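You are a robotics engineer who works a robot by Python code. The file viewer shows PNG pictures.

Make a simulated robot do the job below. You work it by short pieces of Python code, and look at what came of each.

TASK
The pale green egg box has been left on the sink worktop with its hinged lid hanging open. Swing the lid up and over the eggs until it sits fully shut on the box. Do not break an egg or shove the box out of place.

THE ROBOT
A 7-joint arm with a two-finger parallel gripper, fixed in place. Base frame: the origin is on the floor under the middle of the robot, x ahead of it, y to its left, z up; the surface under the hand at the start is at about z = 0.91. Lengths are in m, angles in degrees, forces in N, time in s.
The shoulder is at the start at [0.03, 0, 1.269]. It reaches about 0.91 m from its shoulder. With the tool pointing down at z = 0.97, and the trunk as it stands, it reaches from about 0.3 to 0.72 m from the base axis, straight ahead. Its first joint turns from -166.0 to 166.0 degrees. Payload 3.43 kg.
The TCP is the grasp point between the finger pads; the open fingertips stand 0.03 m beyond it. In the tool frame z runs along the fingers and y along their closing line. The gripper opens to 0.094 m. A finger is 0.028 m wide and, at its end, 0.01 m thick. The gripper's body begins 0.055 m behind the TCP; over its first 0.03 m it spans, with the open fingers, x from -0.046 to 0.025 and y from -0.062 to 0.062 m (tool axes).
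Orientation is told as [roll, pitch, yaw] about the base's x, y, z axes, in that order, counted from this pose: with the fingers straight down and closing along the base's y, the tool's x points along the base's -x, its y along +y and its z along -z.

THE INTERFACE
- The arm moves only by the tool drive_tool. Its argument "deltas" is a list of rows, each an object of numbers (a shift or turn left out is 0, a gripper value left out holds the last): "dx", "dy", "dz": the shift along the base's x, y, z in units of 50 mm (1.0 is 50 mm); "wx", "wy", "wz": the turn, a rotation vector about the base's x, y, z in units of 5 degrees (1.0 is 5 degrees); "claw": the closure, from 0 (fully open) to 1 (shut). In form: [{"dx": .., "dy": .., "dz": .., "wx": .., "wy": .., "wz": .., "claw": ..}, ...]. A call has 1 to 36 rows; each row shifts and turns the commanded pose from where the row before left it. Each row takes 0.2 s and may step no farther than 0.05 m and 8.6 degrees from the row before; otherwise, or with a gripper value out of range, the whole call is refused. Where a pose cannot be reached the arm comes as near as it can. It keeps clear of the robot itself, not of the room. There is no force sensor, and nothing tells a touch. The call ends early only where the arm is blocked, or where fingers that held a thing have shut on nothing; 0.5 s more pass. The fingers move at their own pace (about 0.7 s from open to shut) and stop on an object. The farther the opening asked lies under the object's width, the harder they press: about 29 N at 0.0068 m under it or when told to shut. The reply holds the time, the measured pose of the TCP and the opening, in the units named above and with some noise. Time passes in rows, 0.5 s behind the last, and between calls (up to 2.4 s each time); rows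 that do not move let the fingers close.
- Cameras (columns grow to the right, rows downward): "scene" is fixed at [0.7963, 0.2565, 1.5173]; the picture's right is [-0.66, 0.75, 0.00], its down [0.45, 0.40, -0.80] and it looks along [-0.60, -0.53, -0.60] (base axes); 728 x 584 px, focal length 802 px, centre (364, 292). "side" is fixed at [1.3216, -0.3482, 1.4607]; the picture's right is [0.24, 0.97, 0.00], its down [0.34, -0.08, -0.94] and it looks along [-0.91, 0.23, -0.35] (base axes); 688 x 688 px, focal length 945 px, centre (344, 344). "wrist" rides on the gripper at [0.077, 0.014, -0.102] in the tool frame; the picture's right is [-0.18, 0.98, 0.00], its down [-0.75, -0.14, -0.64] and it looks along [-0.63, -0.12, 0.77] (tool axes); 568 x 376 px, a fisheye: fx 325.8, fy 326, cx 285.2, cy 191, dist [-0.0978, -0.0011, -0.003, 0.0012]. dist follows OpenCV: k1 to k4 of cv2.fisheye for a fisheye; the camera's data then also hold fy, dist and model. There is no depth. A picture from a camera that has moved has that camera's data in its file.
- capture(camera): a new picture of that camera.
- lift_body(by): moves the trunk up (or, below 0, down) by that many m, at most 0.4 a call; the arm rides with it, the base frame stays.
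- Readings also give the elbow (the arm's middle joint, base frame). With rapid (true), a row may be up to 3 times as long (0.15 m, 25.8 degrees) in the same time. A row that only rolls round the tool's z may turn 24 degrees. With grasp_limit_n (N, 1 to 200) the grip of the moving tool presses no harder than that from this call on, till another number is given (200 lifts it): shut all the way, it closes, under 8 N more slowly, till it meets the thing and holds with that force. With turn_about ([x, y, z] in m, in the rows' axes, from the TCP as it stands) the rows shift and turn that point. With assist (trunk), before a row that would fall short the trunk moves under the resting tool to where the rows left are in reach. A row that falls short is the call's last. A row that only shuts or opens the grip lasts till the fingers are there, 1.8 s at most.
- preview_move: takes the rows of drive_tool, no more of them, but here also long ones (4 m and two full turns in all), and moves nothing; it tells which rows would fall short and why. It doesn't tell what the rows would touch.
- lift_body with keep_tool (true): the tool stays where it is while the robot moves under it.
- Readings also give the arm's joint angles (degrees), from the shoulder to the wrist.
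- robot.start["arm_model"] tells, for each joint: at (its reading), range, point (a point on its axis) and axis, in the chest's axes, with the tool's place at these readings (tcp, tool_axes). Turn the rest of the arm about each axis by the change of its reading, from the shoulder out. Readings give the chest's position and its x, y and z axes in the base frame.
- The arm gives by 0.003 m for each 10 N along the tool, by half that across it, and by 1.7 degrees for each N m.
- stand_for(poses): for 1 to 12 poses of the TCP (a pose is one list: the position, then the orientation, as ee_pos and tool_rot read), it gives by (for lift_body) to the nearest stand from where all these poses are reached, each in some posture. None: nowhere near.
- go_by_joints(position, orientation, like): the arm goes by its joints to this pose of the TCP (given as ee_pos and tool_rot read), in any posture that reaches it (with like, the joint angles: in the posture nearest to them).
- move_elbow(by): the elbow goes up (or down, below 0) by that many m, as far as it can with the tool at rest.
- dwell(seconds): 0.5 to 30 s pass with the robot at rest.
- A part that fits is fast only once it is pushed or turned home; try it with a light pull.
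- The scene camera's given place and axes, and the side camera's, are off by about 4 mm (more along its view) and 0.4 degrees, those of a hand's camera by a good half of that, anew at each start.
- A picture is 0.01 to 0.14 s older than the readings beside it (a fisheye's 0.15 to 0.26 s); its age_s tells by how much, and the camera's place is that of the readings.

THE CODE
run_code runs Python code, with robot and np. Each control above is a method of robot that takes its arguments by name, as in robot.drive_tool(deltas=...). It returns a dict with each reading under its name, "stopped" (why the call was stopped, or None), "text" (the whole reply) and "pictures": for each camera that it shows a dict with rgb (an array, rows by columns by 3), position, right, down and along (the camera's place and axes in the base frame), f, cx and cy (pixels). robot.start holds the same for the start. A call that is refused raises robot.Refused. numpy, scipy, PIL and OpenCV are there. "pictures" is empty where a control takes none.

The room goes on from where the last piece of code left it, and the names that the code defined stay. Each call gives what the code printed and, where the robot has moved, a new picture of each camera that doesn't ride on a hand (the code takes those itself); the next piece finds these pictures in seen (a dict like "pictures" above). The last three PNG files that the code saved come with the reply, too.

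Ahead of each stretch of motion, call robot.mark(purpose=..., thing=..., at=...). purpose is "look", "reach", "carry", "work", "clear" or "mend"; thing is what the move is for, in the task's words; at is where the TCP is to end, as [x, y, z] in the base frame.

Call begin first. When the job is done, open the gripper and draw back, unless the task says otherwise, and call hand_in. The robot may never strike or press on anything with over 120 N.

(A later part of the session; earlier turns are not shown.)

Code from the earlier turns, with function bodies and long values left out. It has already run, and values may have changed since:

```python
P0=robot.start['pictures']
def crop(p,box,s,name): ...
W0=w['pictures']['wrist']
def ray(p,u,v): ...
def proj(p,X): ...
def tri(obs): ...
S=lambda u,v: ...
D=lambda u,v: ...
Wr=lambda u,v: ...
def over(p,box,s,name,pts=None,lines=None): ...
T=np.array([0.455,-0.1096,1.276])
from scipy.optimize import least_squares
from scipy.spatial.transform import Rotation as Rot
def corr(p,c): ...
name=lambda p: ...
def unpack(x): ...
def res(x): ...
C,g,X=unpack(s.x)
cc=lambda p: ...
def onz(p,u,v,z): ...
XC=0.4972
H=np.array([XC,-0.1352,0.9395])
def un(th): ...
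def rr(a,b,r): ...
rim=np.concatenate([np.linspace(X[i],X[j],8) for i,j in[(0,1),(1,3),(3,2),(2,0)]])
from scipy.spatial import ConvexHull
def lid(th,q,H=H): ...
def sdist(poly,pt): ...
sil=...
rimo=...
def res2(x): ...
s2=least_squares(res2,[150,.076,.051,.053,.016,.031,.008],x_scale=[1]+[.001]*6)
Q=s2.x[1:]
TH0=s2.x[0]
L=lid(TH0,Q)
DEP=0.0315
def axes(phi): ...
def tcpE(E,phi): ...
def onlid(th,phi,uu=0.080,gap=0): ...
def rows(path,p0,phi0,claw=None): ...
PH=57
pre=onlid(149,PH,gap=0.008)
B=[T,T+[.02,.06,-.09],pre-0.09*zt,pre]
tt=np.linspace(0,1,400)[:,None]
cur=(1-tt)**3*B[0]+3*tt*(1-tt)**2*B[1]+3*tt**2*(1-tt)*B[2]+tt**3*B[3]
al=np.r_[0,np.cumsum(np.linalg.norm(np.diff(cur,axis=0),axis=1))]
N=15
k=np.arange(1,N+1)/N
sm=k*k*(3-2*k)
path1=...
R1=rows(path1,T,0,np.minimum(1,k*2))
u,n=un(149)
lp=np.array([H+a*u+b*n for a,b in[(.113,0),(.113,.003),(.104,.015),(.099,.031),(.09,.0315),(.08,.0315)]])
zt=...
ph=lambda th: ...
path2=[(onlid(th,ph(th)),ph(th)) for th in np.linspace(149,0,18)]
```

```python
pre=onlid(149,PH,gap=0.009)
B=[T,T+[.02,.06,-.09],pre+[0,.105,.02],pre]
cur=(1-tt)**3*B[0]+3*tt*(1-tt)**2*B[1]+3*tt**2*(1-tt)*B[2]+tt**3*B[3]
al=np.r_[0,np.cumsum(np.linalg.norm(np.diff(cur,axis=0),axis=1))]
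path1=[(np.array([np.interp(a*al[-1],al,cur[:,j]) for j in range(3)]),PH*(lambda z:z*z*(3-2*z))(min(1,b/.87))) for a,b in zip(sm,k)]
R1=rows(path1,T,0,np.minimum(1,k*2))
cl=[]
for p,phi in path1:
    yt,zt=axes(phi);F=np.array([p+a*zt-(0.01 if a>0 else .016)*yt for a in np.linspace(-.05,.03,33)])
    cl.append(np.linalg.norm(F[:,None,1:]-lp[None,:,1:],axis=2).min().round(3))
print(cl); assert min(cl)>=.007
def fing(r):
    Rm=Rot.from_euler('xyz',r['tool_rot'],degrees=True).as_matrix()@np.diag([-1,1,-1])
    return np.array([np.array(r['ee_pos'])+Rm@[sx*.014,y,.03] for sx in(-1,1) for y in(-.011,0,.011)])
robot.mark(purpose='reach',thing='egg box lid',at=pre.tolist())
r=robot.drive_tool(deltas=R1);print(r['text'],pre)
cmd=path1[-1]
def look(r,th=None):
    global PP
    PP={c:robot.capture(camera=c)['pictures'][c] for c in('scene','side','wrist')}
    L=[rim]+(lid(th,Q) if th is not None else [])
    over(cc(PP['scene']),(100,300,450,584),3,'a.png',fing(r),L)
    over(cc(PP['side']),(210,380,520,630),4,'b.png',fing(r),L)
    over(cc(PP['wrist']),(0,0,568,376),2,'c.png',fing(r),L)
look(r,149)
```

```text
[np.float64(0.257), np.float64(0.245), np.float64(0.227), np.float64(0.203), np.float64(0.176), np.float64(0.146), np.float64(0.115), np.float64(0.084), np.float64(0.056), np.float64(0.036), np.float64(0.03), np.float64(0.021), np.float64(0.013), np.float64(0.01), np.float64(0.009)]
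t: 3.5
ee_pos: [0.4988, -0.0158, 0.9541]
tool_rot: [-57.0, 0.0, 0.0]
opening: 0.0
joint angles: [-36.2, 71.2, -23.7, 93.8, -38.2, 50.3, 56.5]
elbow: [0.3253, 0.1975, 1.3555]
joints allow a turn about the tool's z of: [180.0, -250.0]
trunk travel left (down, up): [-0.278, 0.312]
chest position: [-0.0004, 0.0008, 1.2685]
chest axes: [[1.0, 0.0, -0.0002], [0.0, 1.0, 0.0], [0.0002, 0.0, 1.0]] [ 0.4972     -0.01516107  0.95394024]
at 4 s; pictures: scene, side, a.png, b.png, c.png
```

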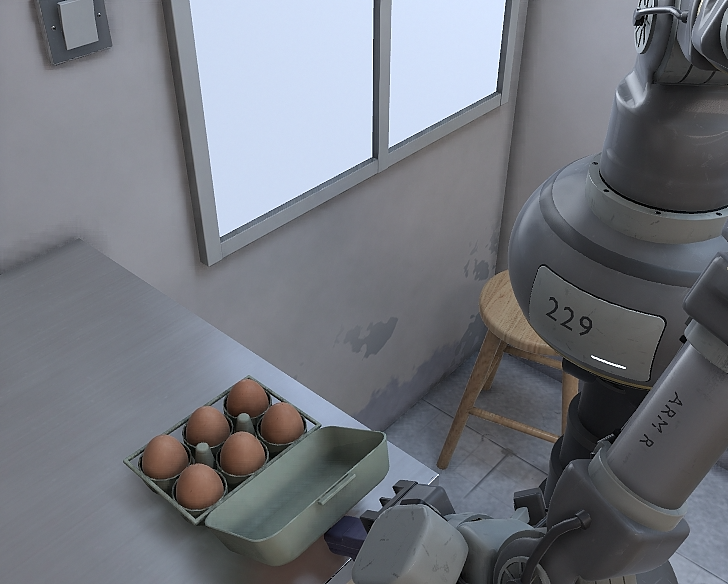

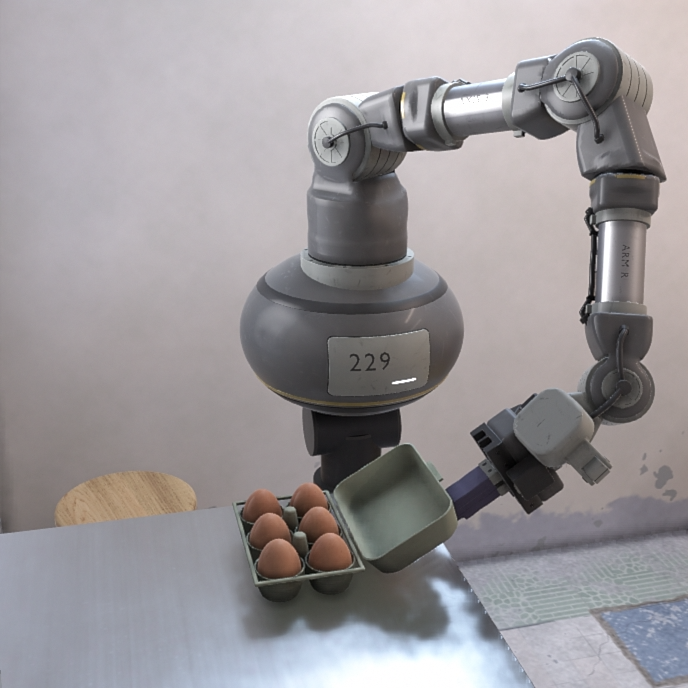

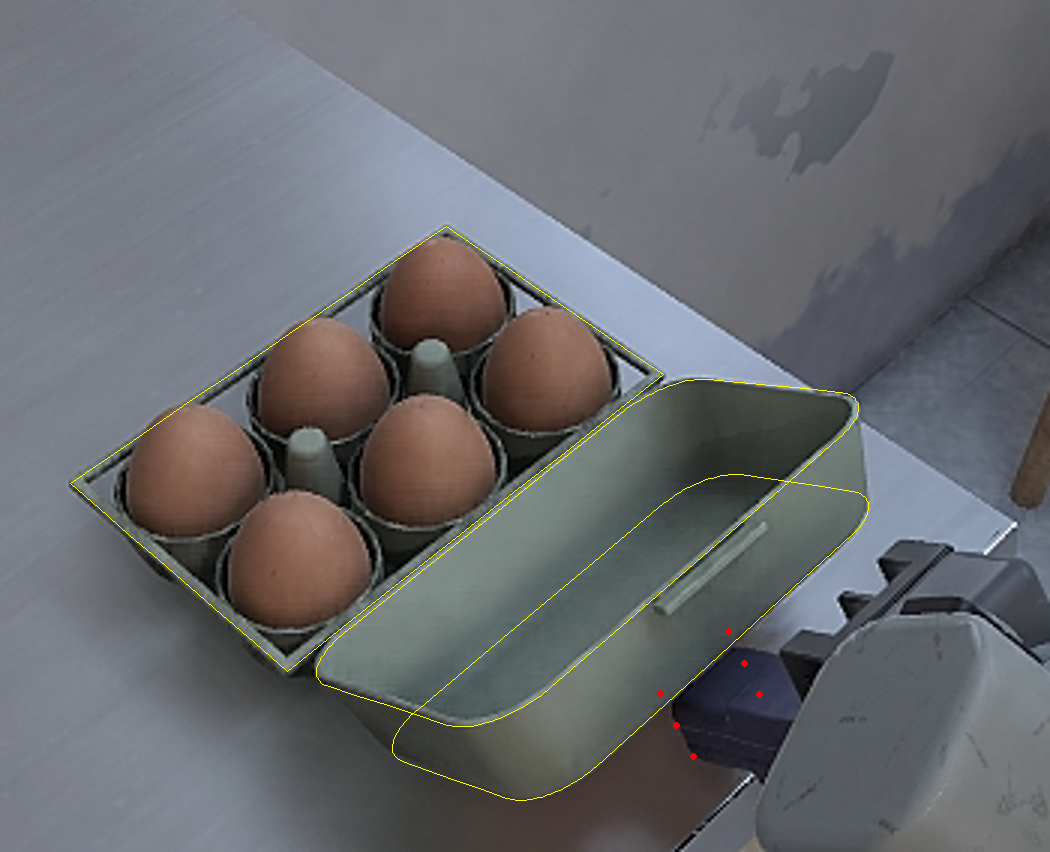

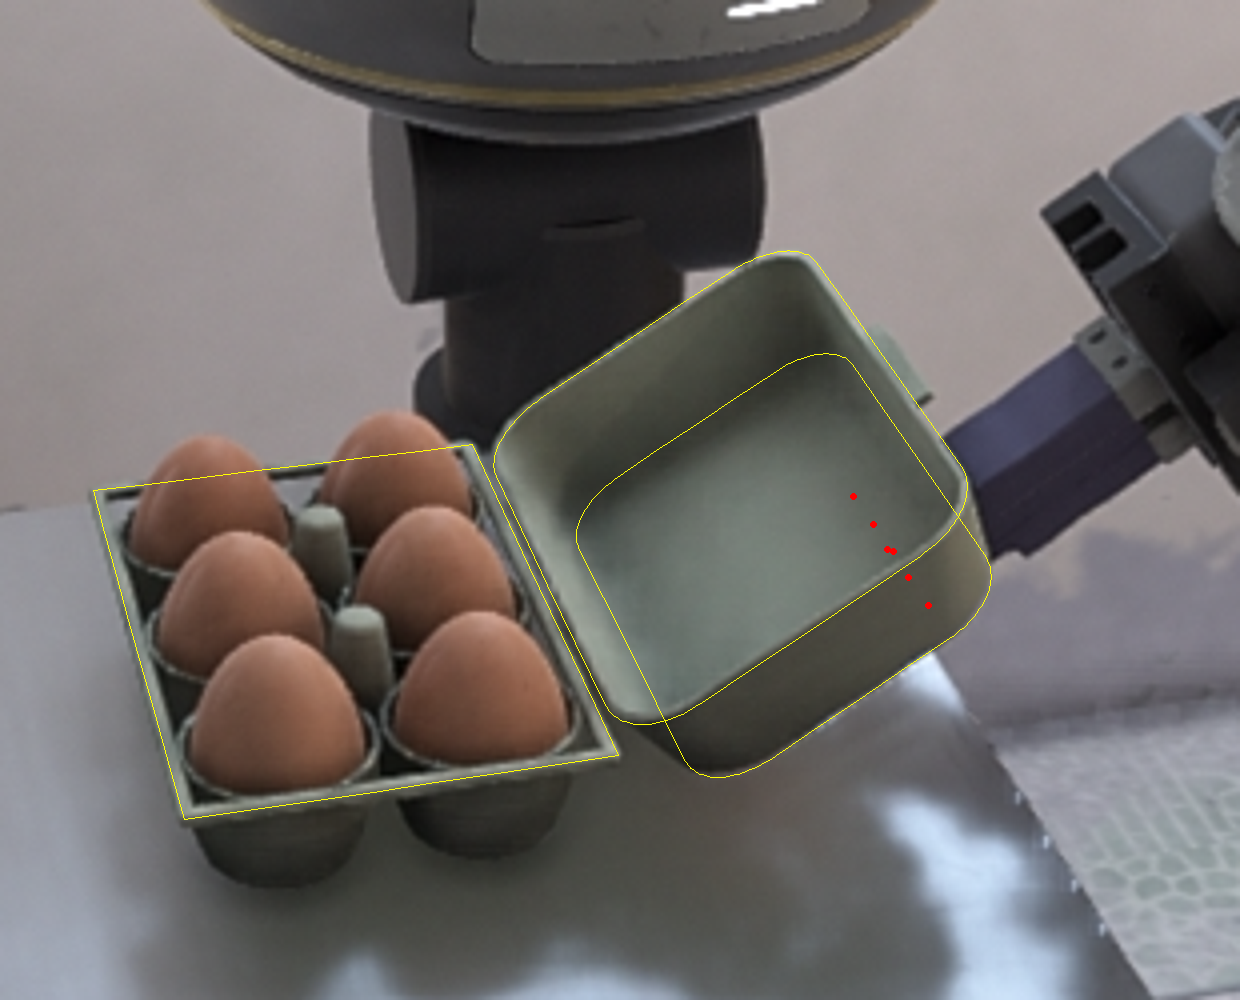

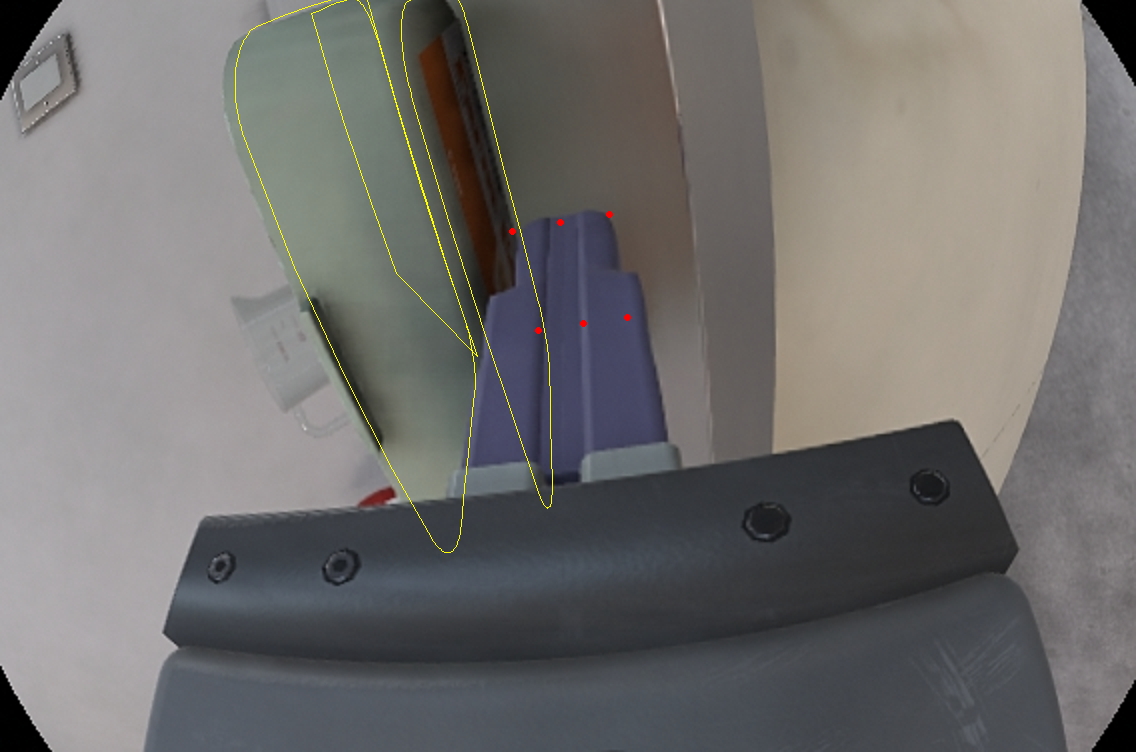

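```python
ths=[151,145,138,130,121,112,103,94,85,76,67,58,50,44,40]
path2=[(onlid(t,ph(t)),ph(t)) for t in ths]
robot.mark(purpose='work',thing='egg box lid',at=path2[-1][0].tolist())
r=robot.drive_tool(deltas=rows(path2,*cmd));print(r['text'],path2[-1]);cmd=path2[-1]
look(r,40)
```

```text
t: 6.9
ee_pos: [0.4982, -0.1602, 1.042]
tool_rot: [-16.9, 0.1, 0.1]
opening: 0.0
joint angles: [8.4, 43.1, -4.8, 106.6, -27.5, 29.7, 12.0]
elbow: [0.3034, -0.0439, 1.5092]
joints allow a turn about the tool's z of: [230.0, -210.0]
trunk travel left (down, up): [-0.278, 0.312]
chest position: [-0.0004, 0.0003, 1.2685]
chest axes: [[1.0, 0.0, -0.0002], [0.0, 1.0, 0.0003], [0.0002, -0.0003, 1.0]] (array([ 0.4972    , -0.15795155,  1.04085434]), np.float64(16.88888888888889))
at 7 s; pictures: scene, side, a.png, b.png, c.png
```

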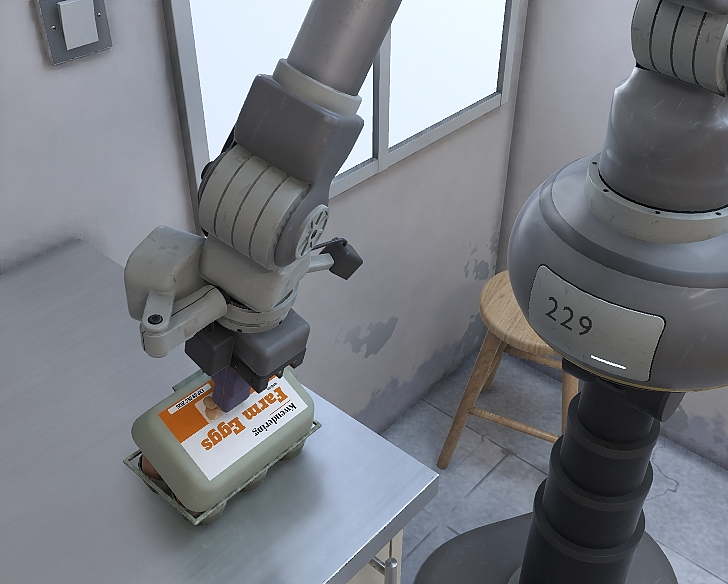

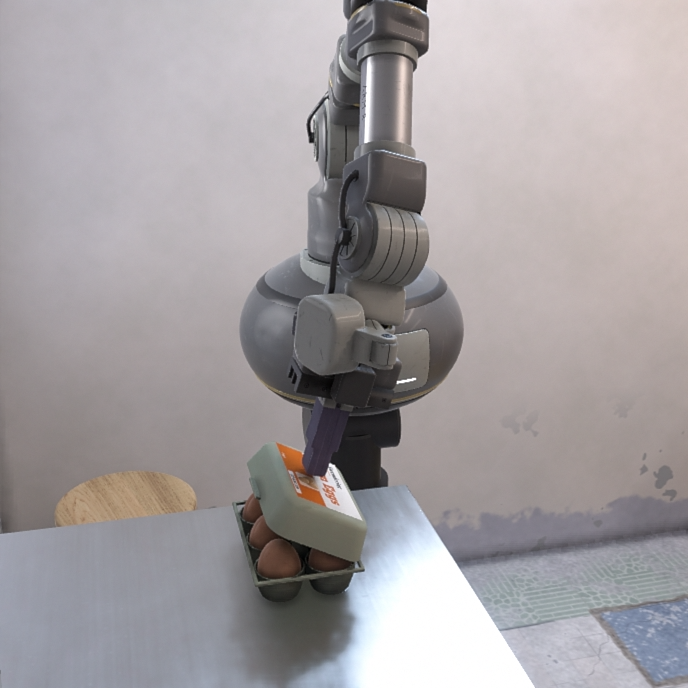

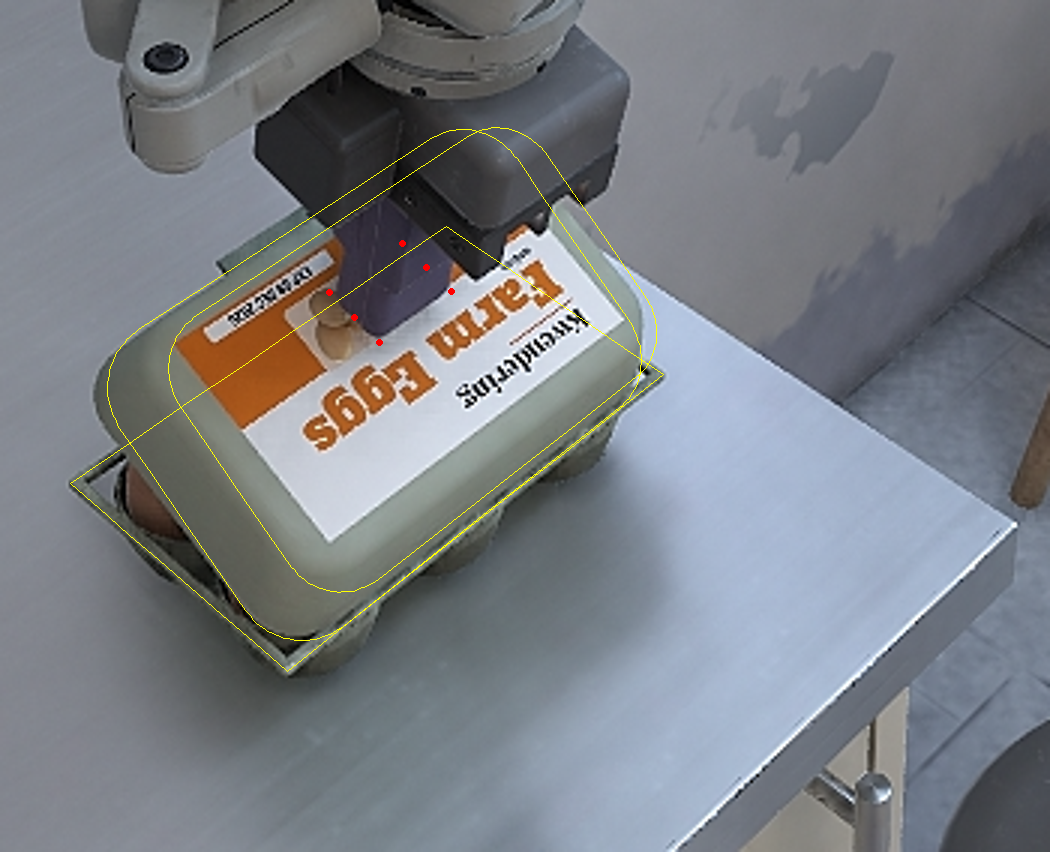

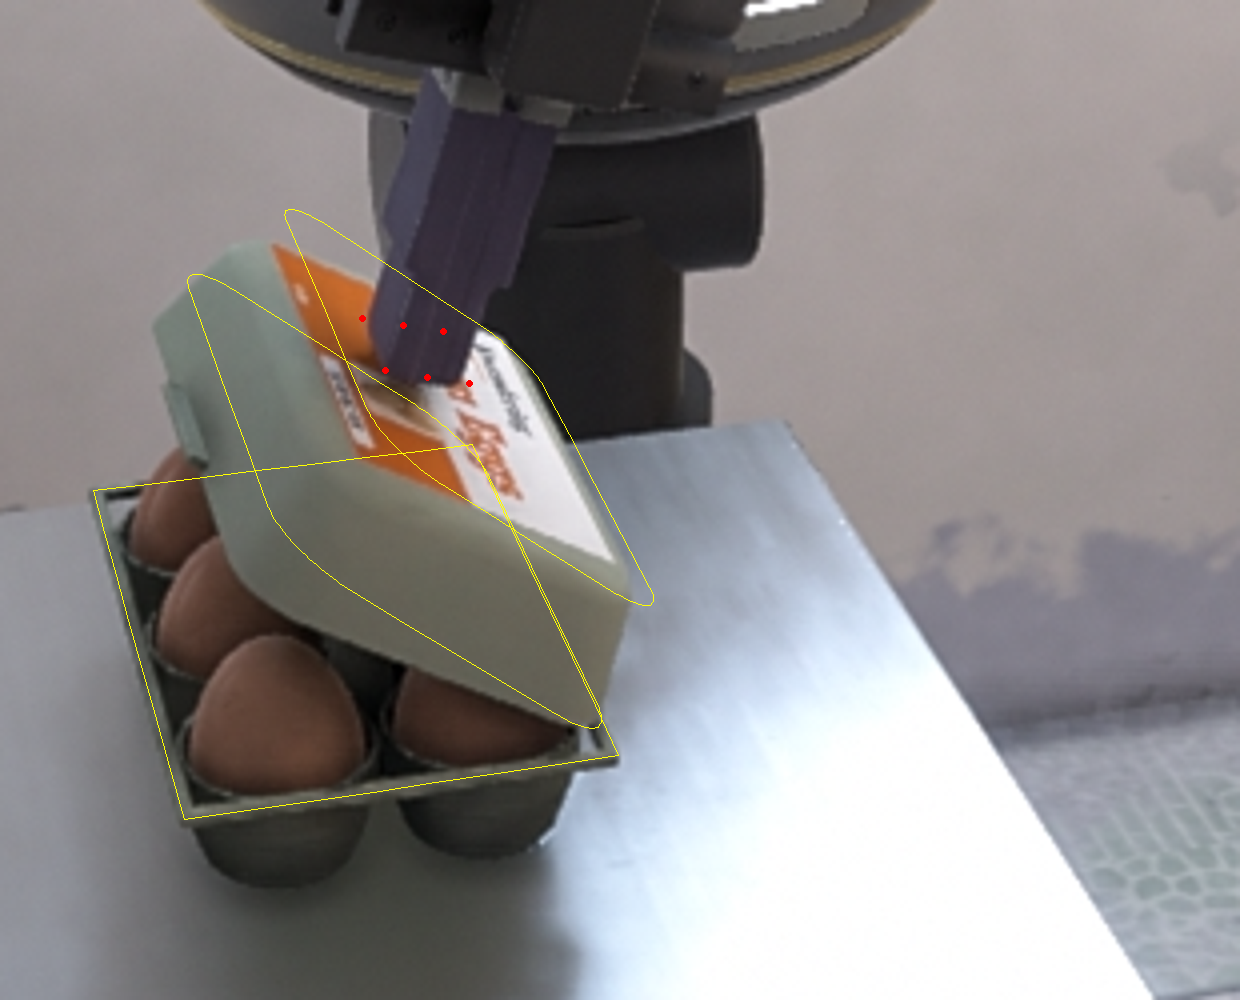

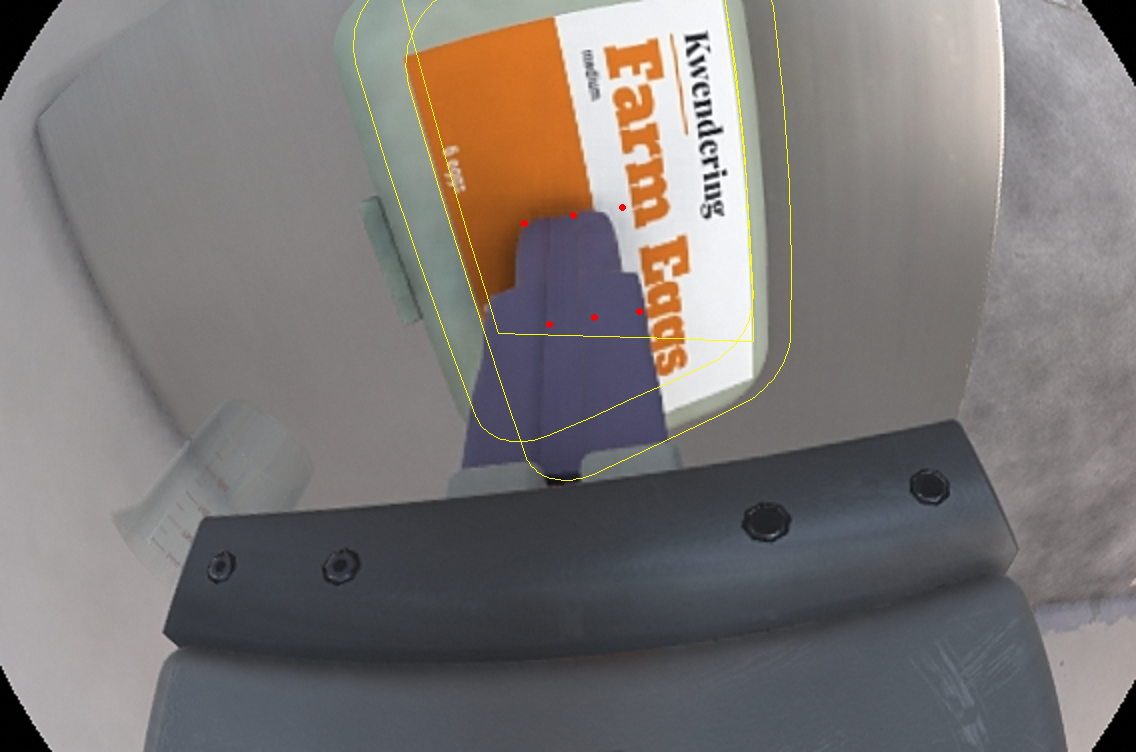

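```python
S2=lambda u,v:(cc(PP['scene']),100+u/3,300+v/3)
D2=lambda u,v:(cc(PP['side']),210+u/4,380+v/4)
W2=lambda u,v:(cc(PP['wrist']),u/2,v/2)
ob={'lab far front':[S2(175,341),D2(358,458)],'lab far back':[S2(331,542),D2(613,561),W2(753,378)],'lab near back':[S2(624,322),D2(521,349)],'lab near front':[D2(271,244),W2(405,56)],'lab far mid':[S2(241,429),D2(470,503)],
'tab far':[S2(217,264),D2(187,455),W2(403,323)],'tab near':[D2(163,386),W2(360,202)]}
Y={}
for k_,o in ob.items():
    Y[k_],e=tri(o);print(k_,Y[k_].round(4),e)
ang=lambda p:np.degrees(np.arctan2((p-H)[2],-(p-H)[1]))
print('tab angle',ang(X[6]),ang(Y['tab far']),np.linalg.norm((X[6]-H)[1:]),np.linalg.norm((Y['tab far']-H)[1:]))
d=Y['lab far front']-Y['lab far back'];th=np.degrees(np.arctan2(d[2],-d[1]));print(th)
u,n=un(th)
for k_ in Y:print(k_,((Y[k_]-H)@u).round(4),((Y[k_]-H)@n).round(4))
c=robot.capture(camera='wrist');print(c['text'])
print(((fing(c if 'ee_pos' in c else r)-H)@np.stack([u,n],1)).round(4))
look(c if 'ee_pos' in c else r,th)
```

```text
lab far front [ 0.5554 -0.1954  1.0183] [array([0. , 0.3]), array([-0.2, -0.2])]
lab far back [ 0.5558 -0.1331  0.9817] [array([-0.5, -0.1]), array([-0. , -0.1]), array([ 0.4, -0.5])]
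lab near back [ 0.4424 -0.1293  0.982 ] [array([0.1, 2.5]), array([-1.4, -1.7])]
lab near front [ 0.4401 -0.1953  1.0184] [array([-0.5, -0.3]), array([1.3, 0. ])]
lab far mid [ 0.5557 -0.1683  1.0023] [array([ 0. , -0.2]), array([0. , 0.1])]
tab far [ 0.5194 -0.2298  1.004 ] [array([-2.4, -2.4]), array([ 0.5, -0.2]), array([ 3.7, -2.8])]
tab near [ 0.4804 -0.2314  1.0031] [array([-1.3, -0.8]), array([2.7, 0. ])]
tab angle 150.66152674012352 34.28265479572019 0.11067512742832411 0.11443469950780862
30.464382319127342
lab far front 0.0918 0.0374
lab far back 0.0196 0.0374
lab near back 0.0165 0.0396
lab near front 0.0918 0.0376
lab far mid 0.0604 0.0373
tab far 0.1142 0.0076
tab near 0.1152 0.0061
taken
[[0.0771 0.0439]
 [0.0664 0.0465]
 [0.0558 0.0491]
 [0.0772 0.0439]
 [0.0665 0.0465]
 [0.0558 0.0491]]
at 7 s; pictures: a.png, b.png, c.png
```

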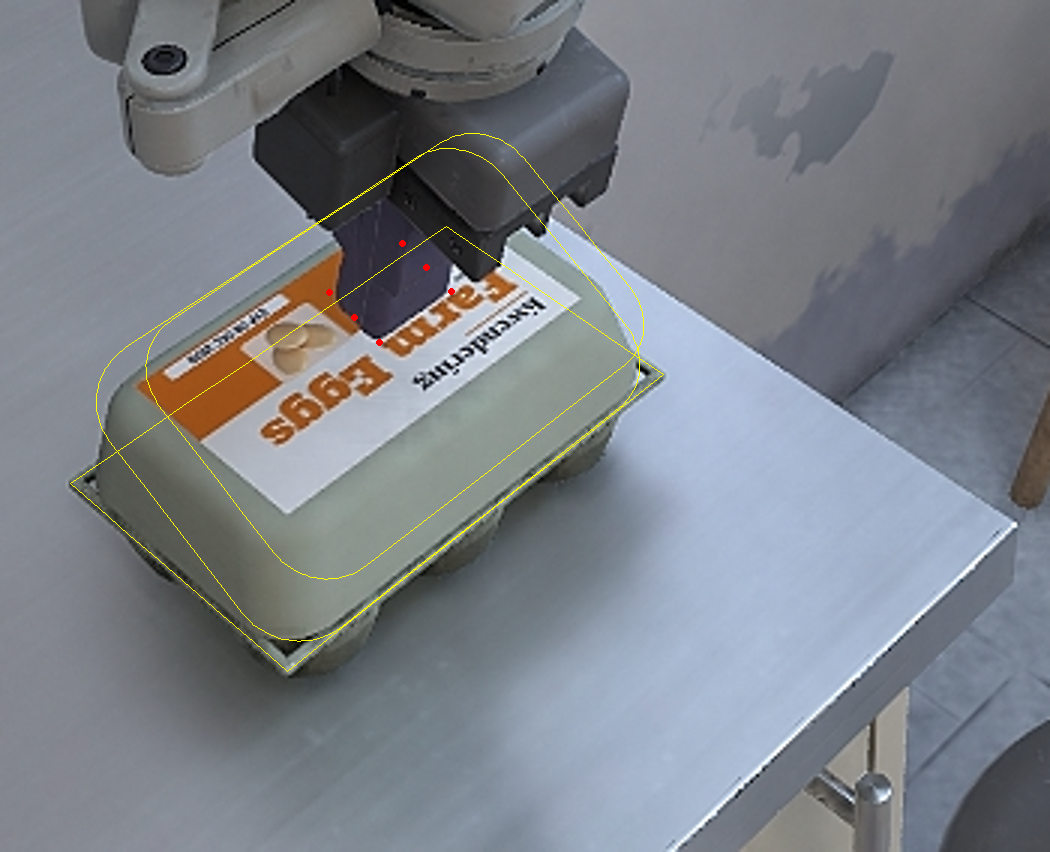

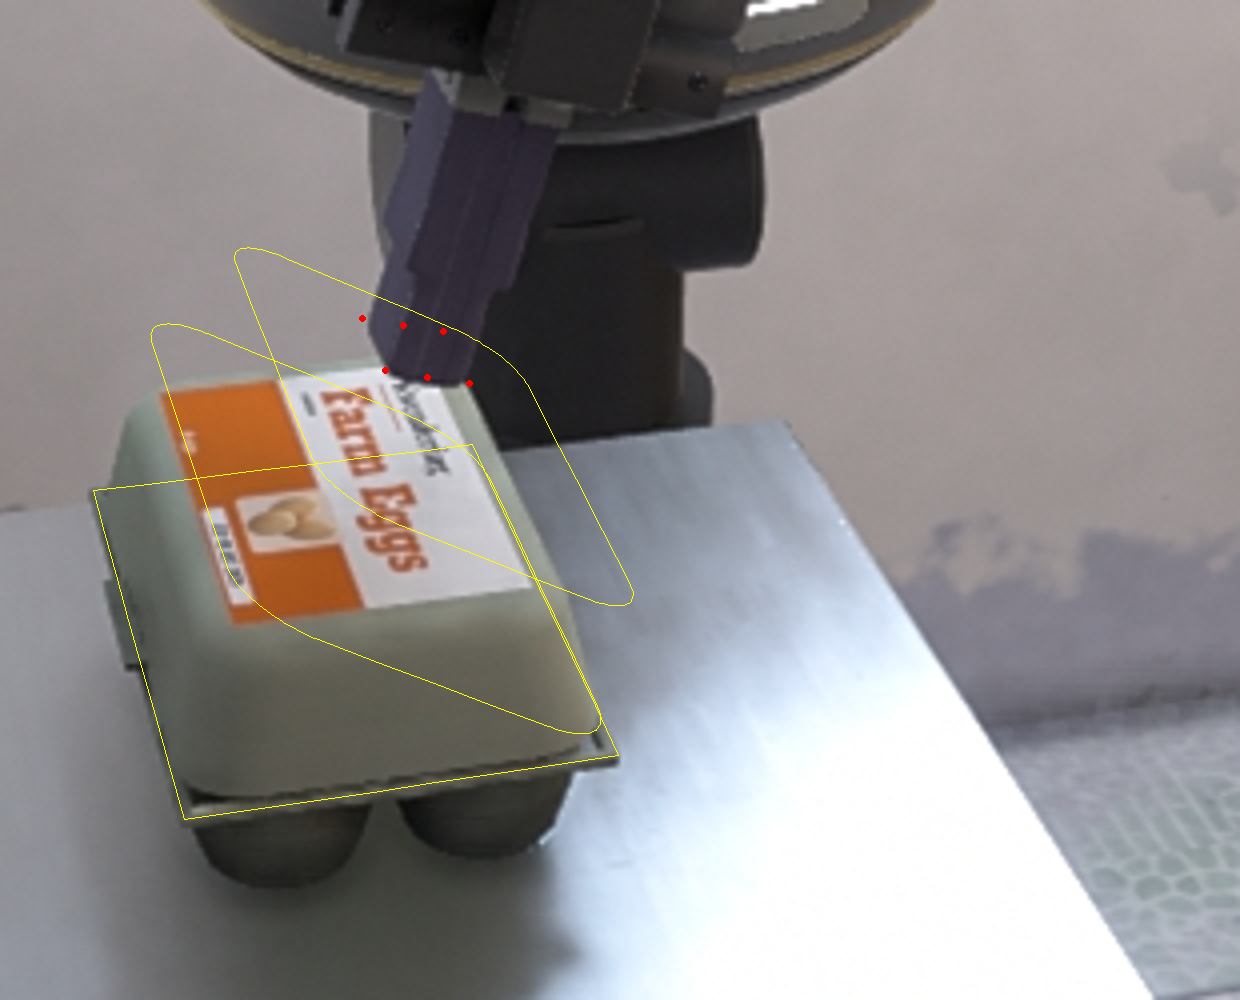

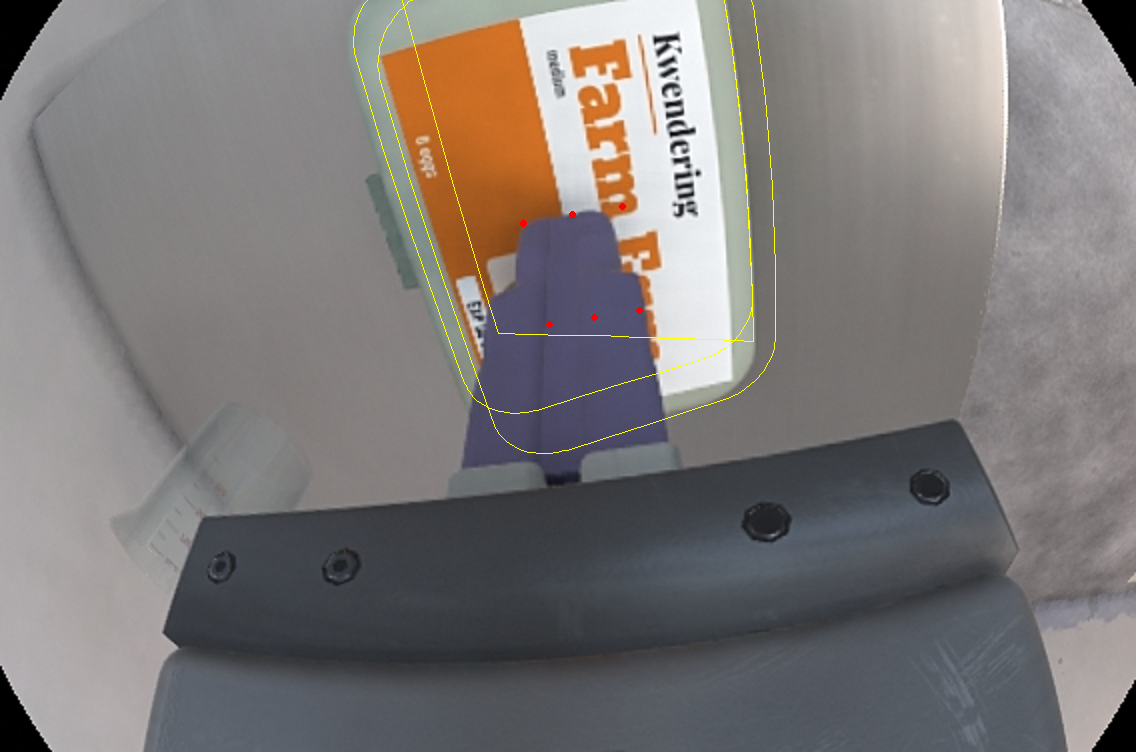

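```python
def avg(c,n=6):
    ps=[robot.capture(camera=c)['pictures'][c] for _ in range(n)]
    q=dict(ps[-1]);q['rgb']=np.mean([p['rgb'] for p in ps],0).astype(np.uint8);return q
ob={'lab far front':[S2(136,386),D2(233,625)],'lab far back':[S2(288,513),D2(532,585),W2(732,380)],'lab near back':[S2(579,298),D2(441,363)],'lab near front':[D2(160,394),W2(381,57)],'lab far mid':[S2(200,440),D2(364,607)]}
for k_,o in ob.items():
    Y[k_],e=tri(o);print(k_,Y[k_].round(4),e)
d=Y['lab far front']-Y['lab far back'];print(np.degrees(np.arctan2(d[2],-d[1])))
A={c:avg(c) for c in('scene','side','wrist')}
def bright(p): q=dict(p);q['rgb']=(255*(p['rgb']/255.)**.6).astype(np.uint8);return q
crop(bright(A['side']),(222,460,382,610),7,'b.png')
crop(bright(A['scene']),(110,370,335,540),5,'a.png')
over(cc(bright(A['side'])),(222,460,382,610),7,'c.png',lines=[lid(0,Q)[0]])
```

```text
lab far front [ 0.5546 -0.226   0.9774] [array([0. , 0.3]), array([-0.3, -0.3])]
lab far back [ 0.5578 -0.1479  0.9804] [array([1. , 2.7]), array([ 5.9, -2. ]), array([-11.8,  -1.8])]
lab near back [ 0.4413 -0.1505  0.979 ] [array([0.1, 1.3]), array([-0.8, -1. ])]
lab near front [ 0.4441 -0.2268  0.9807] [array([-0.9, -0.5]), array([1.7, 0. ])]
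lab far mid [ 0.5548 -0.1943  0.9774] [array([0., 0.]), array([-0.1, -0.1])]
-2.2461114429790103
at 7 s; pictures: b.png, a.png, c.png
```

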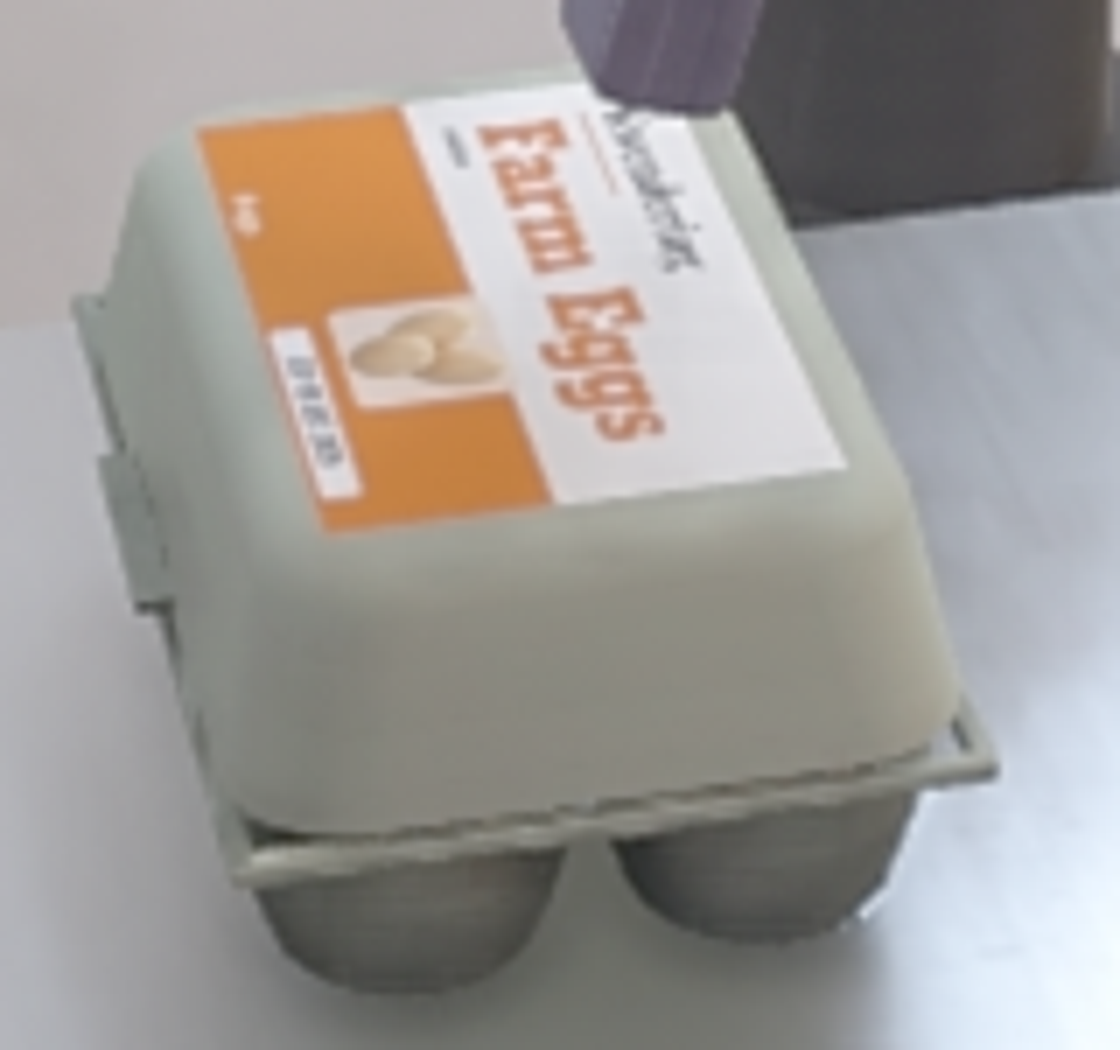

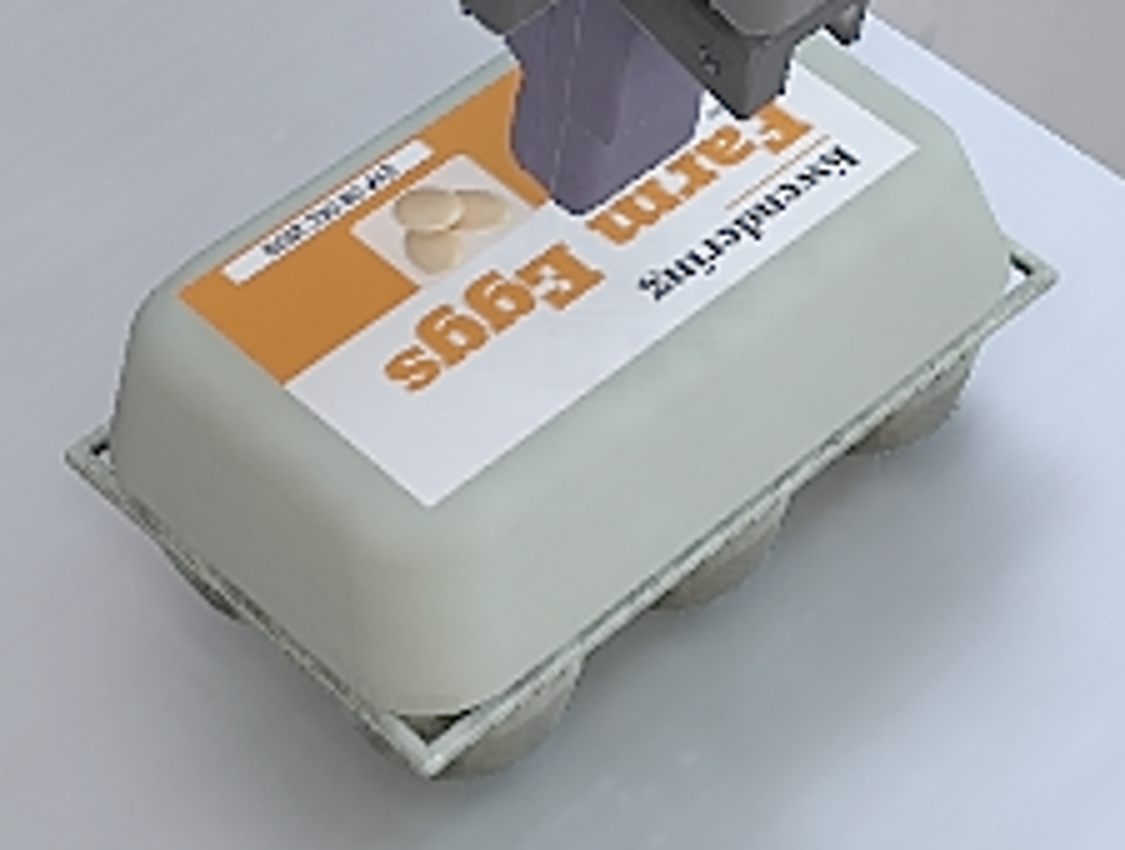

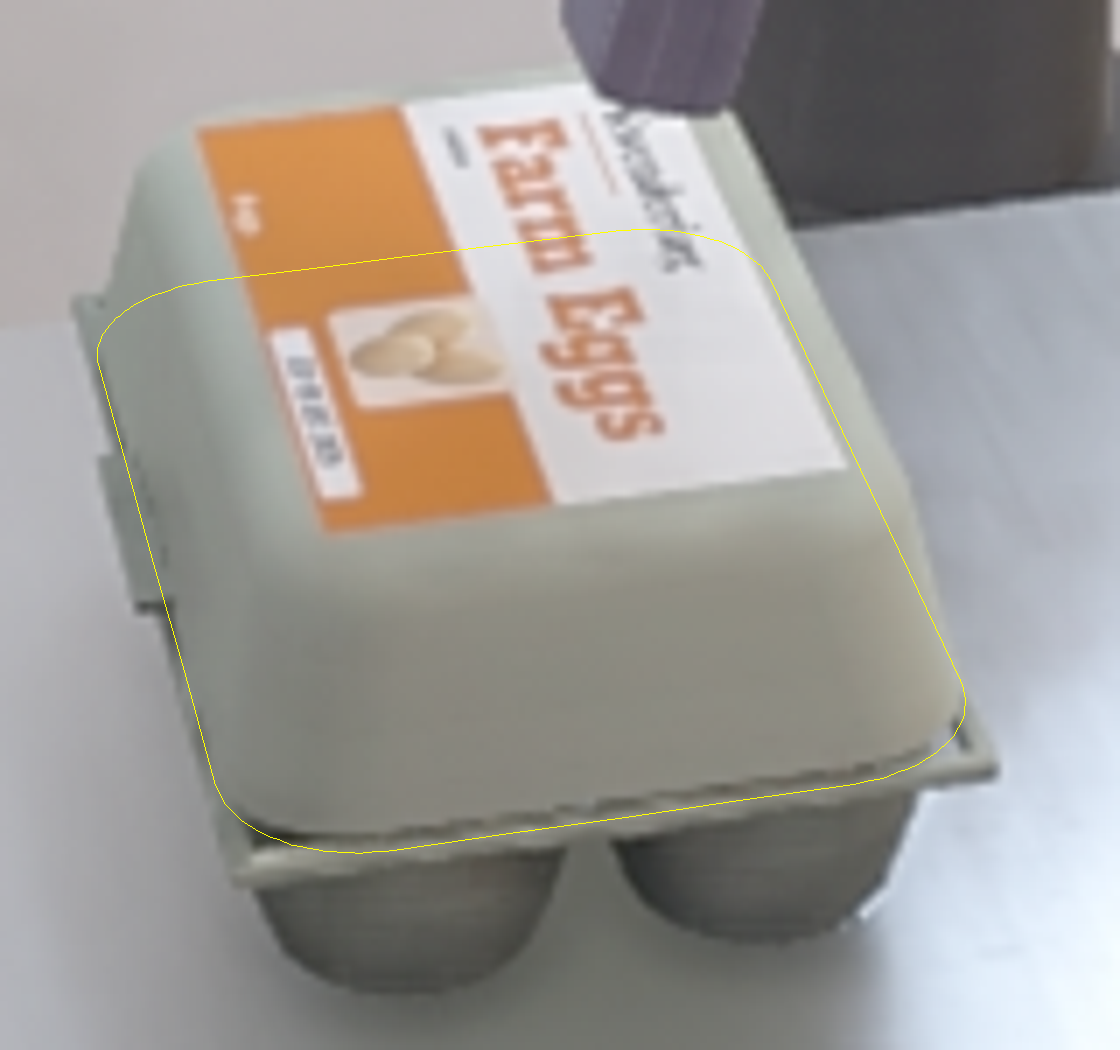

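```python
S3=lambda u,v:(cc(A['scene']),110+u/5,370+v/5)
D3=lambda u,v:(cc(A['side']),222+u/7,460+v/7)
a,ea=tri([S3(176,293),D3(324,534)]);b,eb=tri([S3(430,506),D3(848,466)]);m,em=tri([S3(282,385),D3(553,504)])
print(a,ea,m,em,b,eb,np.degrees(np.arctan2((a-b)[2],-(a-b)[1])))
print('box corners',tri([S3(65,456),D3(236,880)])[0]-X[0],tri([S3(428,776),D3(998,765)])[0]-X[1])
```

```text
[ 0.55473421 -0.22605047  0.97744176] [array([0. , 0.4]), array([-0.3, -0.4])] [ 0.5551397  -0.1943572   0.97725536] [array([ 0., -0.]), array([-0.1, -0. ])] [ 0.55520459 -0.15304342  0.97720002] [array([0. , 0.1]), array([-0.1, -0.1])] 0.18971120345995998
box corners [ 0.00017892 -0.00052993 -0.00040891] [ 0.00033469  0.00014441 -0.0006402 ]
at 7 s; pictures: none, as the robot has not moved
```

```python
end=cmd[0]+[-.02,.035,.14]
k=np.arange(1,8)/7;sm=k*k*(3-2*k)
path3=[(cmd[0]+(end-cmd[0])*a,cmd[1]*(1-a)) for a in sm]
robot.mark(purpose='clear',thing='egg box lid',at=end.tolist())
r=robot.drive_tool(deltas=rows(path3,*cmd,claw=[.9,.65,.4,.15,0,0,0]));print(r['text']);cmd=path3[-1]
A={c:avg(c,3) for c in('scene','side','wrist')}
crop(bright(A['side']),(222,460,382,610),7,'b.png')
crop(bright(A['scene']),(110,370,335,540),5,'a.png')
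crop(A['wrist'],(0,0,568,376),2,'c.png')
```

```text
t: 9.1
ee_pos: [0.4772, -0.1229, 1.1801]
tool_rot: [-0.1, 0.1, 0.1]
opening: 0.0934
joint angles: [25.1, 25.6, 12.4, 106.8, -7.3, 48.4, -9.2]
elbow: [0.2066, -0.0736, 1.5818]
joints allow a turn about the tool's z of: [240.0, -210.0]
trunk travel left (down, up): [-0.278, 0.312]
chest position: [-0.0004, 0.0005, 1.2685]
chest axes: [[1.0, 0.0, -0.0002], [0.0, 1.0, 0.0002], [0.0002, -0.0002, 1.0]]
at 9 s; pictures: scene, side, b.png, a.png, c.png
```

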